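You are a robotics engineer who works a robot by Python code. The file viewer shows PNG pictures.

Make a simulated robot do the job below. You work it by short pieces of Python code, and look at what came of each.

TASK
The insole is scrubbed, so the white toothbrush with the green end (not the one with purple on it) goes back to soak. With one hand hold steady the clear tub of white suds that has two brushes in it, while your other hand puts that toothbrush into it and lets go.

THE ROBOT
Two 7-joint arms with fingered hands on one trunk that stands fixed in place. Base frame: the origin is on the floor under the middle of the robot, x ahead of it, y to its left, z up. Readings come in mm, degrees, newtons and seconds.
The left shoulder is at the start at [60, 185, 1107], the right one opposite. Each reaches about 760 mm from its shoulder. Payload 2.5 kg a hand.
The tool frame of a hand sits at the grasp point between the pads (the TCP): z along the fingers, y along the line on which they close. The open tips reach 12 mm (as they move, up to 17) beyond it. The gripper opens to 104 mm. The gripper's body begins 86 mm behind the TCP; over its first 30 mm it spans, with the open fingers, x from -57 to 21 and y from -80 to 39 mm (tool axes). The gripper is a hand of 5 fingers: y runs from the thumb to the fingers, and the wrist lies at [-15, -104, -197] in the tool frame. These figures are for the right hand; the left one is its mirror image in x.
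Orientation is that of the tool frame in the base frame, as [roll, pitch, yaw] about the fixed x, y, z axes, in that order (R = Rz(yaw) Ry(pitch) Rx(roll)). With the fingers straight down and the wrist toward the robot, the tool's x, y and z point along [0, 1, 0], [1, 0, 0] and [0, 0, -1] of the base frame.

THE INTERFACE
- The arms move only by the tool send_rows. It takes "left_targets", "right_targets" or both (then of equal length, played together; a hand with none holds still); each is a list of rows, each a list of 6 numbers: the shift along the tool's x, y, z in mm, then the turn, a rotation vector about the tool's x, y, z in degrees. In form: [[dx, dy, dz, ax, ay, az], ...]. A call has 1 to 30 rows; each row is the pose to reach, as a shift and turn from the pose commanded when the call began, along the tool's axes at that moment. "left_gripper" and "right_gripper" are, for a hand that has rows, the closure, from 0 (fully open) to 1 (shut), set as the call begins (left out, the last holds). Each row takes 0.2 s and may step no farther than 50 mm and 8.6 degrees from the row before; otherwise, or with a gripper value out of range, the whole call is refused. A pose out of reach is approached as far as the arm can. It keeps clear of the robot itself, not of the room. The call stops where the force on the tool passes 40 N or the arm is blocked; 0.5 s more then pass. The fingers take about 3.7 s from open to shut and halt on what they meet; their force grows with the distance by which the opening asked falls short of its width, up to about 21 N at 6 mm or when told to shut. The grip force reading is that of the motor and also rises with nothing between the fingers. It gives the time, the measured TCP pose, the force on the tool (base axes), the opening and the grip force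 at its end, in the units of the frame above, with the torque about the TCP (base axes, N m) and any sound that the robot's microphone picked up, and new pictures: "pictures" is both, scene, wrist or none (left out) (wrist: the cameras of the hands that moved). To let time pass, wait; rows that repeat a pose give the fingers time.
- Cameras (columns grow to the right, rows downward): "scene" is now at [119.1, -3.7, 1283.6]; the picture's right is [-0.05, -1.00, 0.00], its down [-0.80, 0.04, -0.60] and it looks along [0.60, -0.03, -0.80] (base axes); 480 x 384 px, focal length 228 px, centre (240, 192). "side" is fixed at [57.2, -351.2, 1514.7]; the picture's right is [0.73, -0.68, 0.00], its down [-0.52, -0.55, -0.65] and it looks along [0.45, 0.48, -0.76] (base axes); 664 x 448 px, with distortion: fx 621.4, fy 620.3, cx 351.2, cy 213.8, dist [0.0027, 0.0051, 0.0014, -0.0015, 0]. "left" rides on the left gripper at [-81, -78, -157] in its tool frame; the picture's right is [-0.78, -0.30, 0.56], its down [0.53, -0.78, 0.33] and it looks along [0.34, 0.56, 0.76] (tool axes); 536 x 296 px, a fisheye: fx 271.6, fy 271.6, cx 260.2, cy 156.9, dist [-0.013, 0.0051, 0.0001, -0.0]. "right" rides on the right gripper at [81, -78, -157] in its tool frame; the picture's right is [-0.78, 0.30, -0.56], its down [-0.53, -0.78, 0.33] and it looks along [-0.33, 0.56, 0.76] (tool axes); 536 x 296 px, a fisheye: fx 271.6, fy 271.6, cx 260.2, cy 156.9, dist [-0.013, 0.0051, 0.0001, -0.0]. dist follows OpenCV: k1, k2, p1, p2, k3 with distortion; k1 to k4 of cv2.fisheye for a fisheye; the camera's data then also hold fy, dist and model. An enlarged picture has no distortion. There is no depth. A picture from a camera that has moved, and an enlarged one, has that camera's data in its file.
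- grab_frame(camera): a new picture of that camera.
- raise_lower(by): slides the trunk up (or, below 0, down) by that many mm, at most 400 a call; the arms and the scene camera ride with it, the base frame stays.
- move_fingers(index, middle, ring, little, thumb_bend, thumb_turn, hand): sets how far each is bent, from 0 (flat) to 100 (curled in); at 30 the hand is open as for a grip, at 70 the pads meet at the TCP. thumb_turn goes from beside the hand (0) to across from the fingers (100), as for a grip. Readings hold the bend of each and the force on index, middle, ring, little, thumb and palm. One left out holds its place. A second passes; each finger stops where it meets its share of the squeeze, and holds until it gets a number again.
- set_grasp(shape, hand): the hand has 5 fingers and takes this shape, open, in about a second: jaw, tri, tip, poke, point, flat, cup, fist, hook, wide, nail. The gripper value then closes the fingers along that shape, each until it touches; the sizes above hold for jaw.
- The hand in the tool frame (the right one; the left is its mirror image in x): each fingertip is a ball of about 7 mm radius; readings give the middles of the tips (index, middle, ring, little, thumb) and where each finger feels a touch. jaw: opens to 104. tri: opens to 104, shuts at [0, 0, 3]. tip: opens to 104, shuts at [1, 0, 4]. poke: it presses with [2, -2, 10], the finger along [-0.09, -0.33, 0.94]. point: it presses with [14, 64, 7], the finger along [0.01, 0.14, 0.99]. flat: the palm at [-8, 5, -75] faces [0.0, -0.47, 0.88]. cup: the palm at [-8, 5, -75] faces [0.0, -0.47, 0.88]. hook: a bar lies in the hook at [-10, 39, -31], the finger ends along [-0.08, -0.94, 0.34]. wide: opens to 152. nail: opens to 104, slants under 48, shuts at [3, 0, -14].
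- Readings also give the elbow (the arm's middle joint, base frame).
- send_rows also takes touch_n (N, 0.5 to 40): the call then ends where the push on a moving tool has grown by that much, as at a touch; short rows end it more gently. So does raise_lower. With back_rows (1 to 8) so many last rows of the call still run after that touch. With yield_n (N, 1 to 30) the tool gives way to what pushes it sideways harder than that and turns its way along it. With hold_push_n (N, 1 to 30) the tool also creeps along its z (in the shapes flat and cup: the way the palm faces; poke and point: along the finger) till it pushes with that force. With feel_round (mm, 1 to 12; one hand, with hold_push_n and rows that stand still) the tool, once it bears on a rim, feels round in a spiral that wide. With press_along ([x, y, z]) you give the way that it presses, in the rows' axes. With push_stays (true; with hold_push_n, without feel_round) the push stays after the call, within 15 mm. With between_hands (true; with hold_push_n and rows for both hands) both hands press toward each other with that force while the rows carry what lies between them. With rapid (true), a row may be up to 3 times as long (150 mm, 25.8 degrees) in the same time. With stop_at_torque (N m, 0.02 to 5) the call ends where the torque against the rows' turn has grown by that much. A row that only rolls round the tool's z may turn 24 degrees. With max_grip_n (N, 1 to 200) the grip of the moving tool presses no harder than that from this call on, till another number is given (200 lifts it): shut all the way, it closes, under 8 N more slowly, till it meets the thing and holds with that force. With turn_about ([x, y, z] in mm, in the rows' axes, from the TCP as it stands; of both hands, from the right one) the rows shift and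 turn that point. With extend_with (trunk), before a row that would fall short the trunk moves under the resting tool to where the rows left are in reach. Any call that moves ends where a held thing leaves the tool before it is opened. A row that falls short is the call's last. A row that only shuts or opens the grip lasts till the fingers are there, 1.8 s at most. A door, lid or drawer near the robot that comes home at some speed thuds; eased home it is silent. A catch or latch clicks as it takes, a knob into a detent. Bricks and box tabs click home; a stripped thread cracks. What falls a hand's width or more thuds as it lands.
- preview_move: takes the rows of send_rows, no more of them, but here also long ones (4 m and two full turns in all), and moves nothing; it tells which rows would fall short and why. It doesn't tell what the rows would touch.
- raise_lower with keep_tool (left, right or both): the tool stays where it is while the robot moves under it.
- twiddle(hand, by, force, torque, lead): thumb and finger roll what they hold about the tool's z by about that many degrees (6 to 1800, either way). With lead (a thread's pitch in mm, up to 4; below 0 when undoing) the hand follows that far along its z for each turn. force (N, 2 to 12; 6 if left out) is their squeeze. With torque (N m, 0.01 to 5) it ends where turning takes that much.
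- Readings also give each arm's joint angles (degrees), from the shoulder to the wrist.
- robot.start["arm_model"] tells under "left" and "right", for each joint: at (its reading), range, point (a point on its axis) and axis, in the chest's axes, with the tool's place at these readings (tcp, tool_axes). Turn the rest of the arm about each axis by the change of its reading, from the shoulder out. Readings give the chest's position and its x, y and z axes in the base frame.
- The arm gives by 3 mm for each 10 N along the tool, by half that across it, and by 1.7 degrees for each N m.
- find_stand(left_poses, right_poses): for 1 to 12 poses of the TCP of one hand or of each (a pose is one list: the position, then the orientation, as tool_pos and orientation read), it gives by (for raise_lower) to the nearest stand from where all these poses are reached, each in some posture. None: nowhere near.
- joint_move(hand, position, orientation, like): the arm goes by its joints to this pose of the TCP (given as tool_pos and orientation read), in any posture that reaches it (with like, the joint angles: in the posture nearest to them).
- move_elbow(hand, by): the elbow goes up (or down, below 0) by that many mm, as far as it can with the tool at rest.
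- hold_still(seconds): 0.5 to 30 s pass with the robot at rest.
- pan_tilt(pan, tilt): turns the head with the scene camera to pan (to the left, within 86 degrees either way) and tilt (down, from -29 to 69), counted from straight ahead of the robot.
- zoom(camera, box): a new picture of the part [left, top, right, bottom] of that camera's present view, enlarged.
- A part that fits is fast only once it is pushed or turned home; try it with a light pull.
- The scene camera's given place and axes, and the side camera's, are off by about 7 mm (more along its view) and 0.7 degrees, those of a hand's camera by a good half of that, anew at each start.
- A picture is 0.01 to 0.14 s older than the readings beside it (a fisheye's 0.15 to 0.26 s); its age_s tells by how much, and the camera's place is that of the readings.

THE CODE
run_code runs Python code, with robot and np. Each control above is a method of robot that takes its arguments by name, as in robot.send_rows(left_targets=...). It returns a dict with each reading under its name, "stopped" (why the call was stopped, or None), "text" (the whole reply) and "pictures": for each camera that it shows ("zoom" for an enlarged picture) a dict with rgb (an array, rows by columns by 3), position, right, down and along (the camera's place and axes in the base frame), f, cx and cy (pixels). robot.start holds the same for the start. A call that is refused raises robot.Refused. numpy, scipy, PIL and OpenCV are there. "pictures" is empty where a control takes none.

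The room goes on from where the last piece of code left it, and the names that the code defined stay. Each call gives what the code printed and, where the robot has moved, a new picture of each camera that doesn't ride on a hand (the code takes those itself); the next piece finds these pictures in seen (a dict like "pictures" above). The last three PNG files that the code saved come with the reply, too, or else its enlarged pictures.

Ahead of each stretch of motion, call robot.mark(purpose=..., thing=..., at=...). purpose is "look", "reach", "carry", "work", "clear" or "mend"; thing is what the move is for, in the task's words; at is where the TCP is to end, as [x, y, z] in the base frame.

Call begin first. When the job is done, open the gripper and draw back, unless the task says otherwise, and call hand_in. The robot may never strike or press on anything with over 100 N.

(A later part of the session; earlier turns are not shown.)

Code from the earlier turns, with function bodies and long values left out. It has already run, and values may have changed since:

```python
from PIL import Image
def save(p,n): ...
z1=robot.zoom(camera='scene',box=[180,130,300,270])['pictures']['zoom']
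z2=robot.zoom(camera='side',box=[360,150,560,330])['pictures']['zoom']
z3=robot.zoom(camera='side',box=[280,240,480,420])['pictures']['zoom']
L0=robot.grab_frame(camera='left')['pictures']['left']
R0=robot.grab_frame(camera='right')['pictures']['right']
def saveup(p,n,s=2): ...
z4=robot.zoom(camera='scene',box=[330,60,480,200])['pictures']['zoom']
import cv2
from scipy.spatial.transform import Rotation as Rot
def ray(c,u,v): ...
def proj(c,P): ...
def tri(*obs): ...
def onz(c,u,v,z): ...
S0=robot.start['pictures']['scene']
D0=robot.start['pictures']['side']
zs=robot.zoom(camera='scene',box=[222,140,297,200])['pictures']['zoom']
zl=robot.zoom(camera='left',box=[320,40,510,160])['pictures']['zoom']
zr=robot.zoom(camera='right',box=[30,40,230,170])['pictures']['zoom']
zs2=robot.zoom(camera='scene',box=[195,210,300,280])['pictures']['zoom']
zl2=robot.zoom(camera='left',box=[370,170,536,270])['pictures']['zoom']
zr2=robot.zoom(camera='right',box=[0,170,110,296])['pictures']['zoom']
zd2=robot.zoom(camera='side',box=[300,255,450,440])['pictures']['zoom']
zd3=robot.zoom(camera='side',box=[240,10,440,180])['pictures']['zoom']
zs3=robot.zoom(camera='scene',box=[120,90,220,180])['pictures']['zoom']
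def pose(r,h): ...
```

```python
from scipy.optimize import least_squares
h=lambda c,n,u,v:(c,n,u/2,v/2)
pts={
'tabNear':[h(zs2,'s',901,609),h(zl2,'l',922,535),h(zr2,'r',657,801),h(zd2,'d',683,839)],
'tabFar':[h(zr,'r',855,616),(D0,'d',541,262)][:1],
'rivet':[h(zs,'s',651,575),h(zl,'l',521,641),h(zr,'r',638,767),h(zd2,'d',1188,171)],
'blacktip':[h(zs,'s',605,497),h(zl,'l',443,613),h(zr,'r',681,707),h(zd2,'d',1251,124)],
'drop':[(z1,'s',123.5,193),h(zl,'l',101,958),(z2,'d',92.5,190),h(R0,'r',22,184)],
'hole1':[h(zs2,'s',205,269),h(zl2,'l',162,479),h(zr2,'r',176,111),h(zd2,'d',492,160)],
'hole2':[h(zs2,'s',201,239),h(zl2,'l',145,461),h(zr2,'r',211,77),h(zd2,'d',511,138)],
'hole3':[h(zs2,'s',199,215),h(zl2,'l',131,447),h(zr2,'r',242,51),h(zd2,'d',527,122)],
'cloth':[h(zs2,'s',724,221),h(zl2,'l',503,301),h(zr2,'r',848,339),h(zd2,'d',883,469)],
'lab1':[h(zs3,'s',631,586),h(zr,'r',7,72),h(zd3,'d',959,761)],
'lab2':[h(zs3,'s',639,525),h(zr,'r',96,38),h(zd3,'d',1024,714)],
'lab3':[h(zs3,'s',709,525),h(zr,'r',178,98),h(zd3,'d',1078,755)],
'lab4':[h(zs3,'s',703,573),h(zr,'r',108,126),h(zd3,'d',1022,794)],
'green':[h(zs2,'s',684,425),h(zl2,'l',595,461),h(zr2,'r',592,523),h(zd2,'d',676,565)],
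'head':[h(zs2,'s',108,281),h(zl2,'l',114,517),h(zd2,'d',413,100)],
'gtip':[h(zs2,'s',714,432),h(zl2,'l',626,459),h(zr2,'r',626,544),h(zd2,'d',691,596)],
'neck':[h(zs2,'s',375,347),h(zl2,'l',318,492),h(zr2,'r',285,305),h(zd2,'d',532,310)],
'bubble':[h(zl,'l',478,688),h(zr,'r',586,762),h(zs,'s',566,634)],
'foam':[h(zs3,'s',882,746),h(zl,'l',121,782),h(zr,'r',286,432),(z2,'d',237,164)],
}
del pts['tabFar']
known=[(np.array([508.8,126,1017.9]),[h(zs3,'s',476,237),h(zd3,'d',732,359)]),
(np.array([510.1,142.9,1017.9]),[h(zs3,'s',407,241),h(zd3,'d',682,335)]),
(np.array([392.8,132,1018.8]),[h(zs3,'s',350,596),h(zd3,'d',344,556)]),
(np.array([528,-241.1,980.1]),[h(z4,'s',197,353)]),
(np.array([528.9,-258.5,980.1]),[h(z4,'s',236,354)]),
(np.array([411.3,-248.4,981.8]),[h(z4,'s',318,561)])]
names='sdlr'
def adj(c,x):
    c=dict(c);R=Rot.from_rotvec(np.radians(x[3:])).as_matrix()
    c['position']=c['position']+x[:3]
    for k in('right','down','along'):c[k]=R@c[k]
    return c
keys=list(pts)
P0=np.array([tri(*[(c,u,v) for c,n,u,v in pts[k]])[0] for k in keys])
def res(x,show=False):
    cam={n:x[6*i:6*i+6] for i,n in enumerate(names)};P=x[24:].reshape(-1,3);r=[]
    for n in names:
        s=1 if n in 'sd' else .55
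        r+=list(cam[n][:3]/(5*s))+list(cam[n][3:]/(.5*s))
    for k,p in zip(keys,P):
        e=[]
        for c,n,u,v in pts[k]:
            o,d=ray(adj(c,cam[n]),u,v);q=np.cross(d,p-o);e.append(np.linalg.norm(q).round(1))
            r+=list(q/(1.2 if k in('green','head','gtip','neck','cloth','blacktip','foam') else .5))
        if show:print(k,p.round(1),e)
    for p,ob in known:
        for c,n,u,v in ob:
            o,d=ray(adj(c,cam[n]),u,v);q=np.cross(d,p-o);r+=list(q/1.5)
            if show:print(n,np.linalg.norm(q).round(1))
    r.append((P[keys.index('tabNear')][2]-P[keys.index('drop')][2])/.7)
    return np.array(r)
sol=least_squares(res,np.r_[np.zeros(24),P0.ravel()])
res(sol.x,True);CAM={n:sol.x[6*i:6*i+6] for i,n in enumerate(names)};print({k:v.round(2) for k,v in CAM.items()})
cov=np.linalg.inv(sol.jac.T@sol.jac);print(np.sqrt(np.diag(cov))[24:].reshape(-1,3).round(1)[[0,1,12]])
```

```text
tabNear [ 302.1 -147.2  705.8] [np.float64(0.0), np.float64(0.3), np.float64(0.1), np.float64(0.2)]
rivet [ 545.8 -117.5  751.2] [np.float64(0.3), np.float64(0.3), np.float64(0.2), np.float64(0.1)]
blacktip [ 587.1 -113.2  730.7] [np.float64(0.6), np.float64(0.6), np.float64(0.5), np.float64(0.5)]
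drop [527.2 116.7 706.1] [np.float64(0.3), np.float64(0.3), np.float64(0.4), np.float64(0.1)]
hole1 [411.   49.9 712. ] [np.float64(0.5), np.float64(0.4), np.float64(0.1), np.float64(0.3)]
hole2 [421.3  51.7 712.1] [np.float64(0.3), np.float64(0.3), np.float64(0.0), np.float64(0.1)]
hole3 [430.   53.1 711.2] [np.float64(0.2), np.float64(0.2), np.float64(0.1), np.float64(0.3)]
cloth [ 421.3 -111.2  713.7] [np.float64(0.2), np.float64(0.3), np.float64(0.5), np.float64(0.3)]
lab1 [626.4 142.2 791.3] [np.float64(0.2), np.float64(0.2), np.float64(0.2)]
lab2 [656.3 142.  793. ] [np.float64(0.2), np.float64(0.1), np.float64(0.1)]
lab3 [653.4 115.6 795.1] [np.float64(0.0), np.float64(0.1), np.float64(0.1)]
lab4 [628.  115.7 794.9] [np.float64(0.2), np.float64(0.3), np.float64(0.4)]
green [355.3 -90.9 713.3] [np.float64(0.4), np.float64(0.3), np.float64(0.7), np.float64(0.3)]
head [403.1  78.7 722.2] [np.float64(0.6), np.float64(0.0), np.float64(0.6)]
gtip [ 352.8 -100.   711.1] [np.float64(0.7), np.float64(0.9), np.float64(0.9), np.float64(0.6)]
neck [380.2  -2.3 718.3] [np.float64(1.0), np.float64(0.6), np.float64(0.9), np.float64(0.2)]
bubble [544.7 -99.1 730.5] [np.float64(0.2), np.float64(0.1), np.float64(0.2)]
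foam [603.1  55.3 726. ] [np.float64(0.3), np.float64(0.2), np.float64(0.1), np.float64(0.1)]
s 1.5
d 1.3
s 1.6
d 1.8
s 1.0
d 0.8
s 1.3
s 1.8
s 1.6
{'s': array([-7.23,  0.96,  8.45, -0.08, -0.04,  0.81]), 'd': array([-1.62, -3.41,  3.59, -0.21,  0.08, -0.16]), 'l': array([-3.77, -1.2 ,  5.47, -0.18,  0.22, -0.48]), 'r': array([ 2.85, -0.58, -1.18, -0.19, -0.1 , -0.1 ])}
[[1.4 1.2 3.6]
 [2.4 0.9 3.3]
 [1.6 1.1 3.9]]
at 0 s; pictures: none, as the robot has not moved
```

```python
A=lambda c,n:adj(c,CAM[n])
rimpts=[(A(zs,'s'),[(400,112),(560,108),(300,116),(229,175),(240,380),(253,545),(330,621),(500,619),(660,613),(738,545),(703,360),(668,180),(640,122),(727,592),(275,604),(248,132)]),
(A(zl,'l'),[(240,492),(330,437),(460,515),(560,590),(586,625),(470,712),(358,772),(250,690),(156,570),(190,530)]),
(A(zr,'r'),[(632,394),(740,453),(830,513),(854,552),(780,660),(700,780),(650,806),(510,745),(400,688),(361,640),(500,497)])]
def sd(p,x):
    cx,cy,a,b,th,r=x
    c,s=np.cos(np.radians(th)),np.sin(np.radians(th))
    q=np.array([c*(p[0]-cx)+s*(p[1]-cy),-s*(p[0]-cx)+c*(p[1]-cy)])
    d=np.abs(q)-[a-r,b-r]
    return np.linalg.norm(np.maximum(d,0))+min(max(d),0)-r
def oz(c,u,v,z):
    o,d=ray(c,u,v);return o+d*(z-o[2])/d[2]
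def fit(rp,x0):
    f=lambda x:[sd(oz(c,u/2,v/2,x[6]),x[:6]) for c,l in rp for u,v in l]
    s=least_squares(f,x0,loss='soft_l1');print(s.x.round(1),np.round(s.fun,1));return s.x
TUB=fit(rimpts,[610,-75,90,60,0,20,770])
rim2=[(A(zs,'s'),[(10,118),(130,112),(205,180),(225,370),(244,540),(150,622),(10,630)]),
(A(zl,'l'),[(10,652),(122,579),(220,665),(314,775),(220,858),(125,903),(40,805)]),
(A(zr,'r'),[(10,350),(160,263),(330,180),(470,265),(607,368),(480,500),(320,620),(150,545),(10,478)])]
TUB2=fit(rim2,[610,50,90,60,0,20,780])
def rimcurve(x,n=200,inset=0,z=None):
    cx,cy,a,b,th,r,zz=x;P=[]
    for i,(sx,sy) in enumerate([(1,1),(-1,1),(-1,-1),(1,-1)]):
        for t in np.linspace(i*90,i*90+90,10):
            P.append([sx*(a-r)+(r-inset)*np.cos(np.radians(t)),sy*(b-r)+(r-inset)*np.sin(np.radians(t)),0])
    P=np.array(P+P[:1])@Rot.from_euler('z',th,degrees=True).as_matrix().T
    return P+[cx,cy,zz if z is None else z]
def overlay(c,curves,n,s=2):
    im=cv2.resize(np.asarray(c['rgb']).astype('uint8'),None,fx=s,fy=s,interpolation=cv2.INTER_CUBIC)
    for P in curves:
        q=(proj(c,P)*s).round().astype(np.int32)
        if len(q)==1: cv2.circle(im,tuple(int(t) for t in q[0]),4,(255,0,0),1)
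        else: cv2.polylines(im,[q],False,(255,0,0),1)
    Image.fromarray(im).save(n)
zd4=robot.zoom(camera='side',box=[410,190,560,320])['pictures']['zoom']
overlay(A(zd4,'d'),[rimcurve(TUB),rimcurve(TUB2)],'a.png');saveup(zd4,'b.png')
print('table far corner',onz(A(zr,'r'),855/2,616/2,706))
print('dresser far corner',tri((A(z4,'s'),145/2,168/2),(A(R0,'r'),630/2,128/2)))
for z in (940,960,980): print(z,[onz(A(z4,'s'),u/2,v/2,z) for u,v in[(145,168),(405,700),(135,205),(390,712)]],onz(A(R0,'r'),630/2,128/2,z),onz(A(R0,'r'),525/2,480/2,z))
print('dresser floor',onz(A(S0,'s'),291,297,0),onz(A(zr,'r'),780/2,968/2,0),onz(A(zr,'r'),660/2,905/2,0))
```

```text
[609.7 -78.9  85.3  57.2   0.8  19.7 763.3] [ 1.   0.6  0.6 -0.5  0.2 -0.3 -0.8  0.2  0.1 -0.2  0.1  0.2  1.2  0.9
  0.4  0.3 -0.2 -1.2 -0.5 -0.3 -0.5 -0.4  0.7  1.7 -0.6 -1.2 -0.1 -1.
  0.2 -0.3 -0.4  2.2  0.3 -0.2  0.2 -0.7  0. ]
[610.2  39.7  86.   57.4   2.8  19.7 763.5] [ 0.  -0.1  0.1  0.   0.2  0.2  0.   1.4 -0.3 -0.4 -0.4  1.5 -0.7 -0.6
  0.2  0.3  0.7 -3.5  0.1  0.1  0.7 -1.  -0.1]
table far corner [ 694.4 -147.   706. ]
dresser far corner (array([ 694. , -269.3,  967.1]), [0.1, 0.1])
940 [array([ 742.8, -291.6,  940. ]), array([ 381. , -285.5,  940. ]), array([ 707. , -276.4,  940. ]), array([ 375.8, -278. ,  940. ])] [ 740.7 -285.4  940. ] [ 466.6 -285.5  940. ]
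960 [array([ 706.9, -275.2,  960. ]), array([ 365.7, -269.4,  960. ]), array([ 673.2, -260.9,  960. ]), array([ 360.8, -262.3,  960. ])] [ 706.1 -273.5  960. ] [ 459.3 -273.6  960. ]
980 [array([ 671.1, -258.7,  980. ]), array([ 350.4, -253.4,  980. ]), array([ 639.4, -245.4,  980. ]), array([ 345.8, -246.7,  980. ])] [ 671.5 -261.6  980. ] [ 452.1 -261.7  980. ]
dresser floor [ 388.  -282.5    0. ] [ 710.7 -274.9    0. ] [ 711.8 -129.2    0. ]
at 0 s; pictures: a.png, b.png
```

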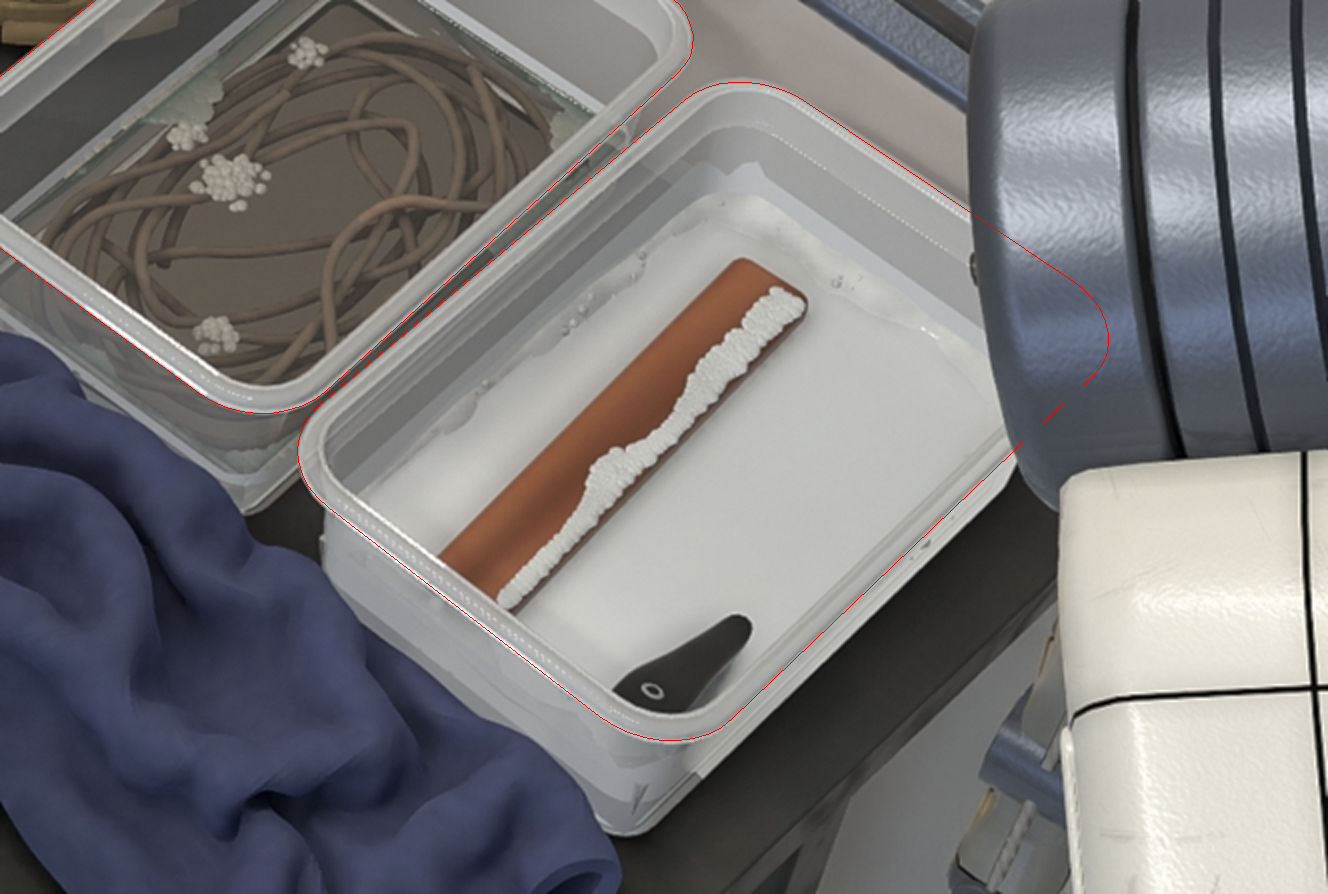

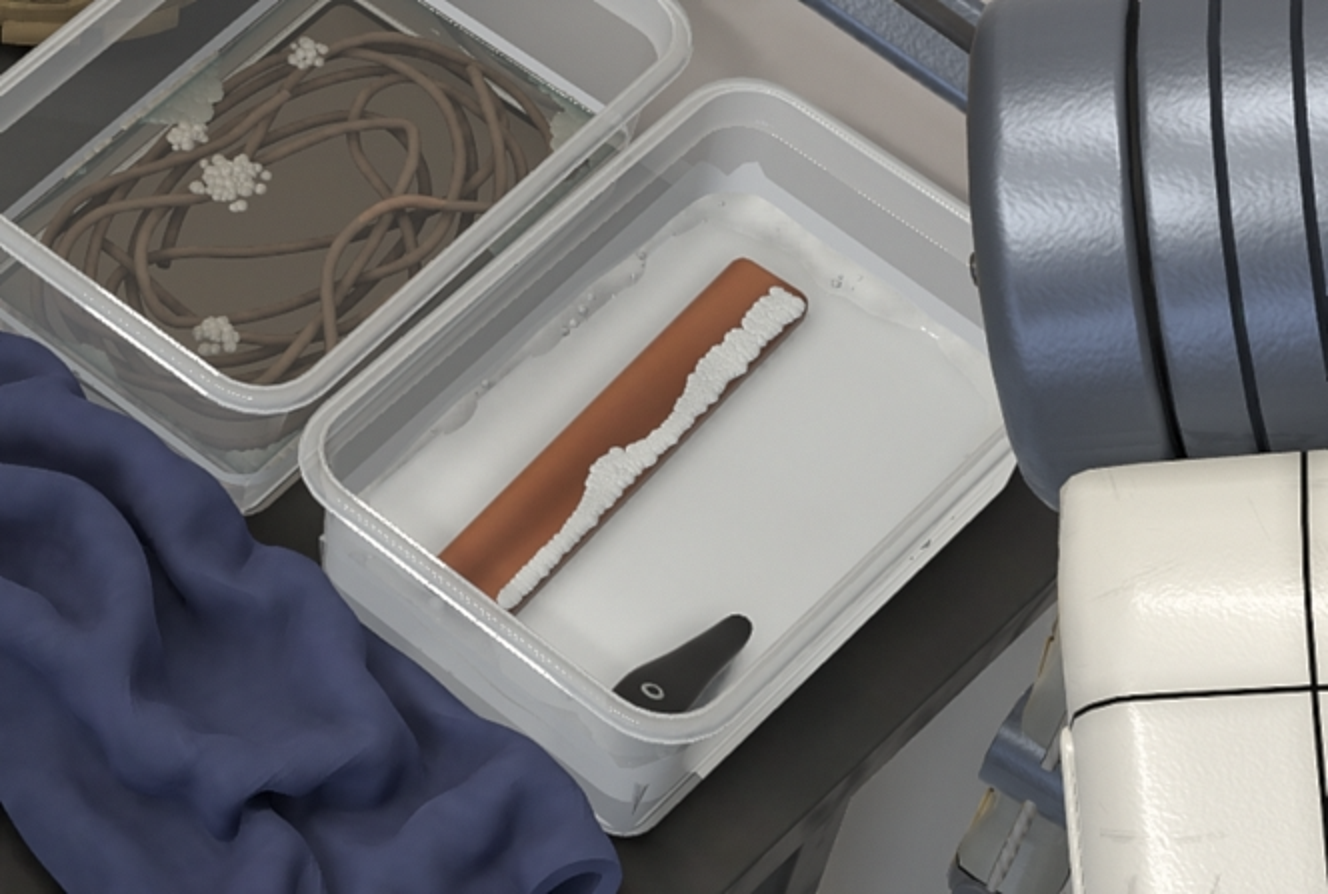

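```python
print('brown corners')
for ob in [[(zs,'s',336,265),(zl,'l',227,590),(zr,'r',652,497),(zd4,'d',742,259)],[(zs,'s',408,260),(zl,'l',256,567),(zr,'r',694,518),(zd4,'d',806,298)],[(zl,'l',392,733),(zr,'r',482,700)],[(zl,'l',428,712),(zr,'r',531,724)]]:
    print(tri(*[(A(c,n),u/2,v/2) for c,n,u,v in ob]))
print('cloth', tri((A(zs,'s'),722/2,722/2),(A(zl,'l'),610/2,686/2),(A(zr,'r'),630/2,864/2),(A(zd2,'d'),1160/2,295/2)))
print('cloth mid', tri((A(zs2,'s'),587/2,52/2),(A(zl,'l'),530/2,828/2),(A(zr,'r'),372/2,872/2),(A(zd2,'d'),905/2,250/2)))
def ortho(c,z,x0=480,x1=730,y0=-170,y1=30,s=3):
    X,Y=np.meshgrid(np.arange(x1,x0,-1/s),np.arange(y1,y0,-1/s),indexing='ij')
    q=proj(c,np.stack([X.ravel(),Y.ravel(),np.full(X.size,z)],1)).reshape(*X.shape,2).astype('float32')
    im=cv2.remap(np.asarray(c['rgb']).astype('uint8'),q[...,0],q[...,1],cv2.INTER_CUBIC)
    for x in range(int(np.ceil(x0/20)*20),x1,20): cv2.putText(im,str(x),(0,int((x1-x)*s)+4),0,.4,(255,0,0)); cv2.line(im,(28,int((x1-x)*s)),(40,int((x1-x)*s)),(255,0,0))
    for y in range(int(np.ceil(y0/20)*20),y1,20): cv2.putText(im,str(y),(int((y1-y)*s)-12,12),0,.4,(255,0,0)); cv2.line(im,(int((y1-y)*s),15),(int((y1-y)*s),25),(255,0,0))
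    return im
Image.fromarray(np.hstack([ortho(A(zr,'r'),736),ortho(A(zr,'r'),764)])).save('a.png')
AM=robot.start['arm_model']
def fk(hd,q,chest=(-0.4,-0.2,1106.5)):
    m=AM[hd];R=np.eye(3);t=np.zeros(3);P=[];AX=[]
    for i in range(7):
        p=np.array(m['point'][i]);a=np.array(m['axis'][i]);a=a/np.linalg.norm(a)
        P.append(R@p+t+chest);AX.append(R@a)
        Ri=Rot.from_rotvec(a*np.radians(q[i]-m['at'][i])).as_matrix()
        t=R@(p-Ri@p)+t;R=R@Ri
    return R@np.array(m['tcp'])+t+chest,R@np.array(m['tool_axes']).T,np.array(P),np.array(AX)
print(fk('right',robot.start['right_joint angles'])[:3])
pv=robot.preview_move(right_targets=[[150,-50,0,0,0,0],[220,-100,260,0,0,16]])
print(pv)
```

```text
brown corners
(array([666.1, -49.6, 735.6]), [0.7, 1.1, 0.3, 0.7])
(array([667.5, -68.1, 736.4]), [0.9, 1.2, 0.7, 0.3])
(array([544.2, -58.9, 736.6]), [0.2, 0.2])
(array([545.4, -76.3, 735. ]), [0.3, 0.3])
cloth (array([ 516.8, -134.1,  730.9]), [0.4, 0.8, 0.8, 0.8])
cloth mid (array([474.1, -71.4, 732.5]), [0.8, 4.1, 1.6, 1.9])
(array([ 469.61145878, -247.40500361,  982.20455178]), array([[-5.69694515e-04,  9.99999274e-01, -1.12165118e-03],
       [ 9.99999824e-01,  5.70049240e-04,  3.96172681e-04],
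       [ 3.96871855e-04, -1.12136522e-03, -9.99999382e-01]]), array([[  59.6       , -126.4       , 1106.5       ],
       [  59.6       , -185.2       , 1106.5       ],
       [  93.62478122, -257.28067728, 1092.16158215],
       [ 190.08703393, -419.02674154, 1066.55504986],
       [ 256.09295412, -378.28064697, 1102.69234745],
       [ 365.38514029, -262.50440967, 1179.58877727],
       [ 398.44897682, -262.47468024, 1135.56160577]]))
{'stopped': None, 'text': 'every row is in reach\nright fingertips at the last pose, as now bent (base frame): [[427.0, -38.0, 720.0], [424.0, -54.0, 719.0], [419.0, -71.0, 723.0], [413.0, -84.0, 742.0], [313.0, -11.0, 721.0]]', 'every row is in reach': '', 'right fingertips at the last pose, as now bent (base frame)': [[427.0, -38.0, 720.0], [424.0, -54.0, 719.0], [419.0, -71.0, 723.0], [413.0, -84.0, 742.0], [313.0, -11.0, 721.0]], 'pictures': {}}
at 0 s; pictures: scene, side, a.png
```

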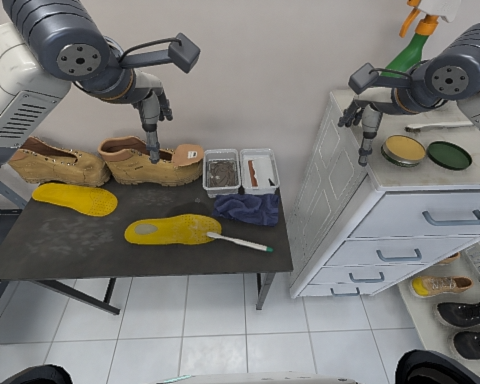

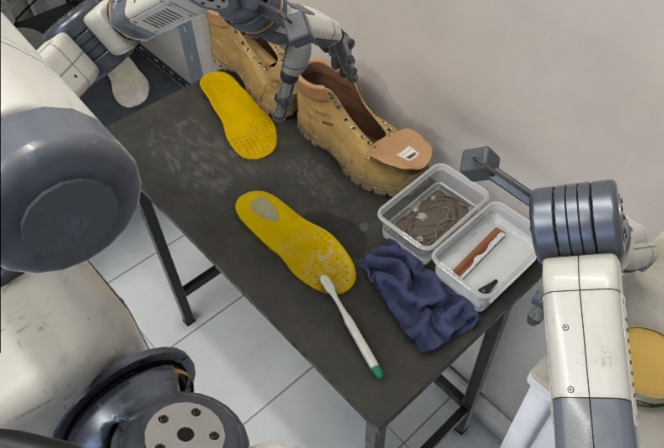

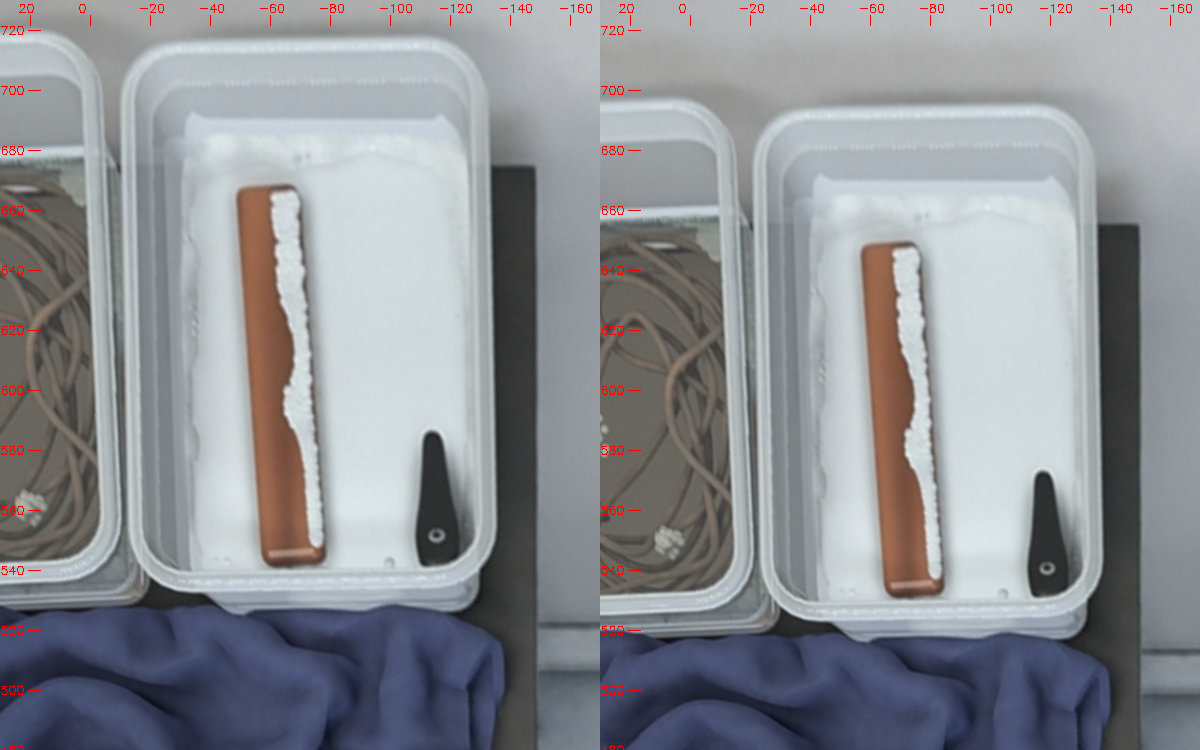

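```python
Rz=lambda a:Rot.from_euler('z',a,degrees=True).as_matrix()
Ry=lambda a:Rot.from_euler('y',a,degrees=True).as_matrix()
Rx=lambda a:Rot.from_euler('x',a,degrees=True).as_matrix()
RD=np.array([[0,1,0],[1,0,0],[0,0,-1.]])
def TR(head,tilt=0,roll=0):
    # head: heading of tool y; tilt>0: tool +x dips; roll>0: wrist moves toward tool +y
    return Rz(head)@RD@Ry(-tilt)@Rx(roll)
def eul(R): return list(Rot.from_matrix(R).as_euler('xyz',degrees=True).round(2))
def swv(P,hd):
    S,E,W=P[1],P[3],P[5];n=(W-S)/np.linalg.norm(W-S)
    dn=np.array([0,0,-1.]);dn-=n*(dn@n);dn/=np.linalg.norm(dn)
    out=np.cross(n,dn)*(1 if hd=='left' else -1)
    return np.degrees(np.arctan2((E-S)@out,(E-S)@dn))
def ik(hd,p,R,sw,cz,q0=None):
    q0=np.array(AM[hd]['at'] if q0 is None else q0);lo,hi=np.array(AM[hd]['range']).T
    def f(q):
        t,Rq,P,_=fk(hd,q,(-.4,-.2,cz))
        return np.r_[t-p,Rot.from_matrix(Rq@R.T).as_rotvec()*300,(swv(P,hd)-sw)*.3]
    s=least_squares(f,np.clip(q0,lo+.1,hi-.1),bounds=(lo,hi));return s.x,np.linalg.norm(s.fun[:6])
def dbox(p,lo=(355,-900,0),hi=(710,-265,968)):
    p=np.atleast_2d(p);return np.linalg.norm(np.maximum(np.maximum(np.array(lo)-p,p-np.array(hi)),0),axis=1)
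def seg(a,b,n=20): return np.linspace(a,b,n)
print('start swivel',swv(fk('right',AM['right']['at'])[2],'right'),swv(fk('left',AM['left']['at'])[2],'left'))
def rep(hd,p,R,cz,sws=(10,30,50,70,90)):
    for sw in sws:
        q,e=ik(hd,np.array(p,float),R,sw,cz);P=fk(hd,q,(-.4,-.2,cz))[2]
        print(' ',sw,q.round(0),round(e,1),'el',P[3].round(0),'wr',P[5].round(0),'dr',dbox(seg(P[3],P[5])).min().round(0))
print(TR(85,25,10).round(2))
for cz in(1106,1060):
    print('pick',cz);rep('right',[374,-23,718],TR(-15.7,5),cz)
    print('rel',cz);rep('right',[635,-95,755],TR(88,28,15),cz)
    print('hold',cz);rep('left',[528,-48,757],TR(-20,0,0),cz)
print(robot.find_stand(right_poses=[[374,-23,718]+eul(TR(-15.7,5)),[635,-95,755]+eul(TR(88,28,15))],left_poses=[[528,-48,757]+eul(TR(-20))]))
```

```text
start swivel 67.54865692424904 62.729839581740606
[[-0.9   0.16  0.4 ]
 [ 0.08  0.97 -0.21]
 [-0.42 -0.16 -0.89]]
pick 1106
  10 [  51.   18.  -93.  107. -164.  102.  -78.] 1.8 el [ 264. -251.  941.] wr [275.   8. 917.] dr 92.0
  30 [  51.   18.  -93.  108. -164.  102.  -78.] 1.2 el [ 264. -251.  941.] wr [275.   8. 917.] dr 92.0
  50 [  51.   18.  -93.  108. -164.  102.  -78.] 0.6 el [ 264. -252.  942.] wr [274.   8. 916.] dr 92.0
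  70 [  54.   18.  -96.  108. -162.  101.  -75.] 0.0 el [ 270. -251.  949.] wr [274.   7. 916.] dr 86.0
  90 [  70.   14. -112.  108. -149.   94.  -60.] 0.0 el [ 307. -235. 1007.] wr [274.   7. 916.] dr 69.0
rel 1106
  10 [  95.   13. -147.   67. -120.    3. -172.] 53.1 el [ 325. -236. 1114.] wr [ 487. -139.  934.] dr 95.0
  30 [  95.   13. -147.   67. -120.    3. -172.] 53.1 el [ 325. -236. 1114.] wr [ 487. -139.  934.] dr 95.0
  50 [  95.   13. -147.   67. -120.    3. -172.] 53.1 el [ 325. -236. 1114.] wr [ 487. -139.  934.] dr 95.0
  70 [  95.   13. -147.   67. -120.    3. -172.] 53.1 el [ 325. -236. 1114.] wr [ 487. -139.  934.] dr 95.0
  90 [  95.   13. -147.   67. -120.    3. -172.] 53.1 el [ 325. -236. 1114.] wr [ 487. -139.  934.] dr 95.0
hold 1106
  10 [ 33.  -8. -30.  75.   2. -72.  13.] 0.0 el [219. 135. 893.] wr [435.   2. 954.] dr 267.0
  30 [ 40.   1. -45.  75.  13. -70.  26.] 0.0 el [245. 175. 909.] wr [435.   2. 954.] dr 267.0
  50 [ 50.   8. -62.  75.  24. -66.  38.] 0.0 el [272. 205. 940.] wr [435.   2. 954.] dr 267.0
  70 [ 62.  12. -80.  75.  35. -60.  50.] 0.0 el [297. 222. 981.] wr [435.   2. 954.] dr 267.0
  90 [ 74.  12. -99.  75.  44. -52.  62.] 0.0 el [ 316.  222. 1028.] wr [435.   2. 954.] dr 267.0
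pick 1060
  10 [  50.   18.  -84.  114. -164.  110.  -85.] 1.5 el [ 262. -252.  893.] wr [275.   8. 917.] dr 94.0
  30 [  50.   18.  -84.  114. -164.  110.  -84.] 0.9 el [ 262. -252.  893.] wr [275.   8. 916.] dr 94.0
  50 [  50.   18.  -84.  114. -164.  110.  -84.] 0.3 el [ 262. -252.  893.] wr [274.   8. 916.] dr 94.0
  70 [  58.   19.  -92.  114. -157.  108.  -77.] 0.0 el [ 281. -253.  920.] wr [274.   7. 916.] dr 75.0
  90 [  75.   16. -108.  114. -143.   99.  -62.] 0.0 el [ 313. -241.  984.] wr [274.   7. 916.] dr 51.0
rel 1060
  10 [ 103.   15. -147.   75. -118.    5. -172.] 58.7 el [ 321. -244. 1102.] wr [ 483. -137.  927.] dr 88.0
  30 [ 103.   15. -147.   75. -118.    5. -172.] 58.7 el [ 321. -244. 1102.] wr [ 483. -137.  927.] dr 88.0
  50 [ 103.   15. -147.   75. -118.    5. -172.] 58.7 el [ 321. -244. 1102.] wr [ 483. -137.  927.] dr 88.0
  70 [ 103.   15. -147.   74. -118.    5. -172.] 58.7 el [ 321. -244. 1102.] wr [ 483. -137.  927.] dr 88.0
  90 [ 103.   15. -147.   74. -118.    5. -172.] 58.7 el [ 321. -243. 1102.] wr [ 483. -137.  927.] dr 88.0
hold 1060
  10 [ 36.  -9. -29.  80.   3. -80.  12.] 0.0 el [231. 131. 857.] wr [435.   2. 954.] dr 267.0
  30 [ 44.   1. -44.  80.  15. -78.  25.] 0.0 el [257. 175. 875.] wr [435.   2. 954.] dr 267.0
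  50 [ 54.   9. -60.  80.  27. -73.  38.] 0.0 el [283. 209. 909.] wr [435.   2. 954.] dr 267.0
  70 [ 66.  13. -78.  80.  38. -66.  50.] 0.0 el [305. 228. 954.] wr [435.   2. 954.] dr 267.0
  90 [ 79.  14. -96.  80.  48. -57.  60.] 0.0 el [ 321.  231. 1006.] wr [435.   2. 954.] dr 267.0
{'stopped': None, 'text': 'by: -100.0', 'by': -100.0, 'pictures': {}}
at 0 s; pictures: scene, side
```

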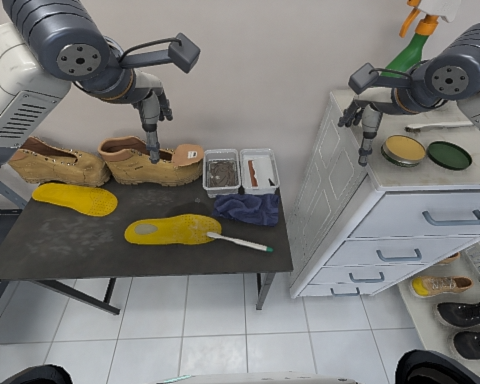

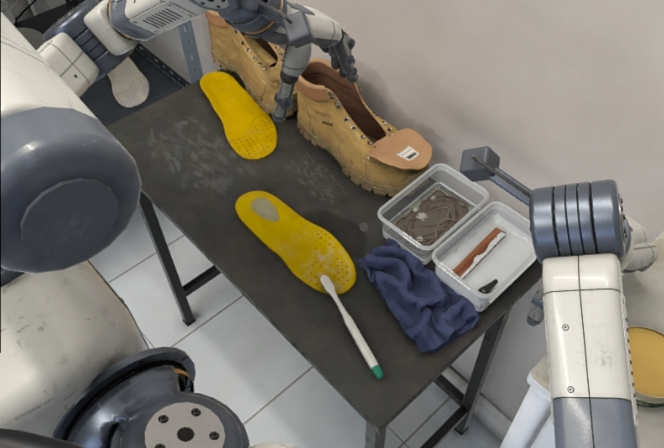

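```python
def rotv(a,t):
    K=np.array([[0,-a[2],a[1]],[a[2],0,-a[0]],[-a[1],a[0],0]]);return np.eye(3)+np.sin(t)*K+(1-np.cos(t))*K@K
MM={hd:dict(p=np.array(AM[hd]['point']),a=np.array(AM[hd]['axis'])/np.linalg.norm(AM[hd]['axis'],axis=1)[:,None],at=np.array(AM[hd]['at']),tcp=np.array(AM[hd]['tcp']),T=np.array(AM[hd]['tool_axes']).T) for hd in AM}
def fk(hd,q,chest=(-0.4,-0.2,1106.5)):
    m=MM[hd];R=np.eye(3);t=np.zeros(3);P=[];AX=[]
    for i in range(7):
        p=m['p'][i];a=m['a'][i]
        P.append(R@p+t+chest);AX.append(R@a)
        Ri=rotv(a,np.radians(q[i]-m['at'][i]))
        t=R@(p-Ri@p)+t;R=R@Ri
    return R@m['tcp']+t+chest,R@m['T'],np.array(P),np.array(AX)
wrap=lambda a:(a+180)%360-180
def ikfree(hd,p,R,sw,cz,q0=None):
    q0=np.array([60,15,-70,80,30,-70,50.] if q0 is None else q0)
    def f(q):
        t,Rq,P,_=fk(hd,q,(-.4,-.2,cz))
        return np.r_[t-p,Rot.from_matrix(Rq@R.T).as_rotvec()*300,(swv(P,hd)-sw)*1]
    s=least_squares(f,q0,max_nfev=60);return wrap(s.x),np.linalg.norm(s.fun[:6])
def rep(hd,p,R,cz,sws=(10,40,70,100)):
    for sw in sws:
        q,e=ikfree(hd,np.array(p,float),R,sw,cz);P=fk(hd,q,(-.4,-.2,cz))[2]
        print(' ',sw,q.round(0),wrap(np.array([q[4]+180,-q[5],q[6]+180])).round(0),round(e,1),'el',P[3].round(0),'wr',P[5].round(0),'dr',dbox(seg(P[3],P[5])).min().round(0))
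cz=1090
print('B pick');rep('right',[374,-23,718],TR(-15.7,5),cz)
print('B mid');rep('right',[500,-60,800],TR(35,15,5),cz)
print('B rel');rep('right',[635,-95,755],TR(88,28,15),cz)
print('A pick');rep('left',[368,-45,718],TR(-15.7,-30),cz)
print('A rel');rep('left',[570,-80,765],TR(-100,-20,0),cz)
print('A hold3');rep('right',[570,-133,757],TR(-90,45,20),cz)
print('A hold2');rep('right',[600,-133,757],TR(70,-30,0),cz)
print('A hold1');rep('right',[528,-97,757],TR(10,0,-10),cz)
```

```text
B pick
  10 [  10.    2.  -48.  110.  -27. -100.   54.] [ 153.  100. -126.] 0.0 el [ 118. -181.  826.] wr [274.   7. 916.] dr 236.0
  40 [  30.   15.  -69.  110.   -4. -107.   79.] [ 176.  107. -101.] 0.0 el [ 200. -237.  864.] wr [274.   7. 916.] dr 157.0
  70 [  55.   19.  -94.  110.   20. -103.  104.] [-160.  103.  -76.] 0.0 el [ 274. -252.  939.] wr [274.   7. 916.] dr 82.0
  100 [  79.   12. -119.  110.   39.  -91.  126.] [-141.   91.  -54.] 0.0 el [ 321. -223. 1029.] wr [274.   7. 916.] dr 82.0
B mid
  10 [ 29.  -1. -22.  99.   4. -92. -15.] [-176.   92.  165.] 0.0 el [ 208. -174.  864.] wr [ 407.  -78. 1002.] dr 146.0
  40 [ 41.  18. -44.  99.  23. -87.   7.] [-157.   87. -173.] 0.0 el [ 243. -256.  904.] wr [ 407.  -78. 1002.] dr 89.0
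  70 [ 62.  30. -72.  99.  39. -75.  27.] [-141.   75. -153.] 0.0 el [ 278. -304.  982.] wr [ 407.  -78. 1002.] dr 52.0
  100 [  88.   30. -106.   99.   51.  -58.   45.] [-129.   58. -135.] 0.0 el [ 302. -305. 1076.] wr [ 407.  -78. 1002.] dr 93.0
B rel
  10 [ 53.  -0. -12.  45.  28. -67. -87.] [-152.   67.   93.] 0.0 el [ 287. -179.  942.] wr [ 544. -142.  954.] dr 95.0
  40 [ 58.  10. -41.  45.  51. -59. -77.] [-129.   59.  103.] 0.0 el [ 295. -217.  960.] wr [ 544. -142.  954.] dr 63.0
  70 [ 67.  16. -71.  45.  75. -49. -71.] [-105.   49.  109.] 0.0 el [ 306. -241.  994.] wr [ 544. -142.  954.] dr 46.0
  100 [  79.   17. -102.   45.  102.  -37.  -70.] [-78.  37. 110.] 0.0 el [ 318. -243. 1034.] wr [ 544. -142.  954.] dr 66.0
A pick
  10 [ 14.  -8. -62.  94. -37. -97.  28.] [ 143.   97. -152.] 0.0 el [133. 129. 836.] wr [244. -99. 896.] dr 199.0
  40 [  35.   -1.  -81.   94.  -13. -107.   49.] [ 167.  107. -131.] 0.0 el [215. 159. 870.] wr [244. -99. 896.] dr 199.0
  70 [  56.   -2. -102.   94.   14. -106.   72.] [-166.  106. -108.] 0.0 el [281. 156. 936.] wr [244. -99. 896.] dr 199.0
  100 [  76.  -10. -121.   94.   39.  -96.   92.] [-141.   96.  -88.] 0.0 el [ 313.  122. 1017.] wr [244. -99. 896.] dr 199.0
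A rel
  10 [ 57. -12. -19.  35.  45. -70. -92.] [-135.   70.   88.] 0.0 el [291. 122. 964.] wr [536.  32. 955.] dr 297.0
  40 [ 62.  -5. -47.  35.  71. -62. -86.] [-109.   62.   94.] 0.0 el [303. 147. 977.] wr [536.  32. 955.] dr 297.0
  70 [ 70.  -1. -75.  35.  99. -53. -86.] [-81.  53.  94.] 0.0 el [ 314.  162. 1002.] wr [536.  32. 955.] dr 297.0
  100 [  79.   -1. -104.   35.  132.  -45.  -91.] [-48.  45.  89.] 0.0 el [ 323.  163. 1032.] wr [536.  32. 955.] dr 297.0
A hold3
  10 [  75.   -4.  -58.    9.   45. -113.   93.] [-135.  113.  -87.] 123.6 el [ 322. -152. 1032.] wr [ 575. -119.  976.] dr 131.0
  40 [  75.   -4.  -57.    9.   43. -113.   93.] [-137.  113.  -87.] 123.6 el [ 322. -152. 1032.] wr [ 575. -119.  976.] dr 131.0
  70 [  76.   -3.  -76.    9.   63. -112.   94.] [-117.  112.  -86.] 123.6 el [ 322. -152. 1032.] wr [ 575. -119.  976.] dr 131.0
  100 [  82.   -8.  167.    9.  179. -105.   90.] [ -1. 105. -90.] 123.7 el [ 322. -152. 1032.] wr [ 575. -119.  976.] dr 131.0
A hold2
  10 [ 71.  10. -28.   9.  73. -86. -69.] [-107.   86.  111.] 85.7 el [ 318. -222. 1019.] wr [ 568. -257.  951.] dr 8.0
  40 [ 72.  11. -44.   9.  88. -85. -69.] [-92.  85. 111.] 85.7 el [ 318. -222. 1019.] wr [ 568. -257.  951.] dr 8.0
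  70 [ 73.  12. -69.   9. 113. -83. -69.] [-67.  83. 111.] 85.7 el [ 318. -222. 1019.] wr [ 568. -257.  951.] dr 8.0
  100 [ 73.  12. -73.   9. 117. -83. -69.] [-63.  83. 111.] 85.7 el [ 318. -222. 1019.] wr [ 568. -257.  951.] dr 8.0
A hold1
  10 [ 18.   5. -15.  99.   5. -69.   7.] [-175.   69. -173.] 0.0 el [ 162. -203.  840.] wr [ 396. -136.  933.] dr 113.0
  40 [ 28.  25. -38.  99.  14. -65.  32.] [-166.   65. -148.] 0.0 el [ 192. -288.  877.] wr [ 396. -136.  933.] dr 79.0
  70 [ 49.  39. -69.  99.  21. -58.  57.] [-159.   58. -123.] 0.0 el [ 233. -339.  950.] wr [ 396. -136.  933.] dr 49.0
  100 [  78.   39. -107.   99.   24.  -49.   84.] [-156.   49.  -96.] 0.0 el [ 275. -341. 1038.] wr [ 396. -136.  933.] dr 37.0
at 0 s; pictures: none, as the robot has not moved
```

```python
robot.mark(purpose='reach',thing='clear tub of white suds',at=[530,-38,759])
r=robot.set_grasp(shape='tip',hand='left');print(r['text'])
za=robot.zoom(camera='side',box=[220,0,400,130])['pictures']['zoom']
zb=robot.zoom(camera='scene',box=[40,10,220,180])['pictures']['zoom']
zc=robot.zoom(camera='side',box=[440,130,664,448])['pictures']['zoom']
saveup(za,'a.png');saveup(zb,'b.png');saveup(zc,'c.png')
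```

```text
time_s: 0.9
left_tool_pos: [451.5, 132.1, 1021.3]
left_orientation: [180.0, -0.1, 90.1]
left_wrist_force: [-0.9, 0.0, -0.2]
left_torque: [-0.02, 0.01, 0.02]
left_width: 103.2
left_grip_force: 0.0
left_shape: tip
left_bend: [31.0, 90.0, 92.0, 92.0, 30.0, 97.0]
left_finger forces: [0.1, 0.0, 0.0, 0.1, 0.1, 0.1]
left_fingertips: [[-0.1, 57.7, 3.1], [9.5, -4.3, -42.7], [25.3, -8.0, -50.0], [36.2, -8.8, -55.2], [0.1, -58.7, 2.4]]
left_joint angles: [77.6, 40.9, -49.0, 117.3, 59.2, -108.0, 58.1]
left_elbow: [275.0, 350.9, 1074.2]
right_tool_pos: [470.2, -247.8, 983.6]
right_orientation: [-180.0, 0.0, 90.1]
right_wrist_force: [0.5, -0.7, -0.2]
right_torque: [0.02, -0.03, -0.01]
right_width: 103.7
right_grip_force: 0.1
right_shape: jaw
right_bend: [30.0, 30.0, 30.0, 30.0, 30.0, 97.0]
right_finger forces: [0.1, 0.1, 0.0, 0.0, 0.1, 0.0]
right_fingertips: [[6.7, 57.9, 3.5], [-10.7, 58.8, 3.5], [-28.1, 58.7, -0.5], [-42.6, 57.3, -18.9], [-0.4, -58.8, 1.8]]
right_joint angles: [67.1, 62.9, -45.6, 113.6, -116.1, 88.6, -139.1]
right_elbow: [190.3, -417.4, 1069.3]
trunk travel left (down, up): [-502.0, 438.0]
chest position: [-0.4, -0.2, 1105.9]
chest axes: [[1.0, 0.0, 0.0], [0.0, 1.0, 0.0], [0.0, 0.0, 1.0]]
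head pan, tilt: [-2.7, 52.9]
at 1 s; pictures: scene, side, a.png, b.png, c.png
```

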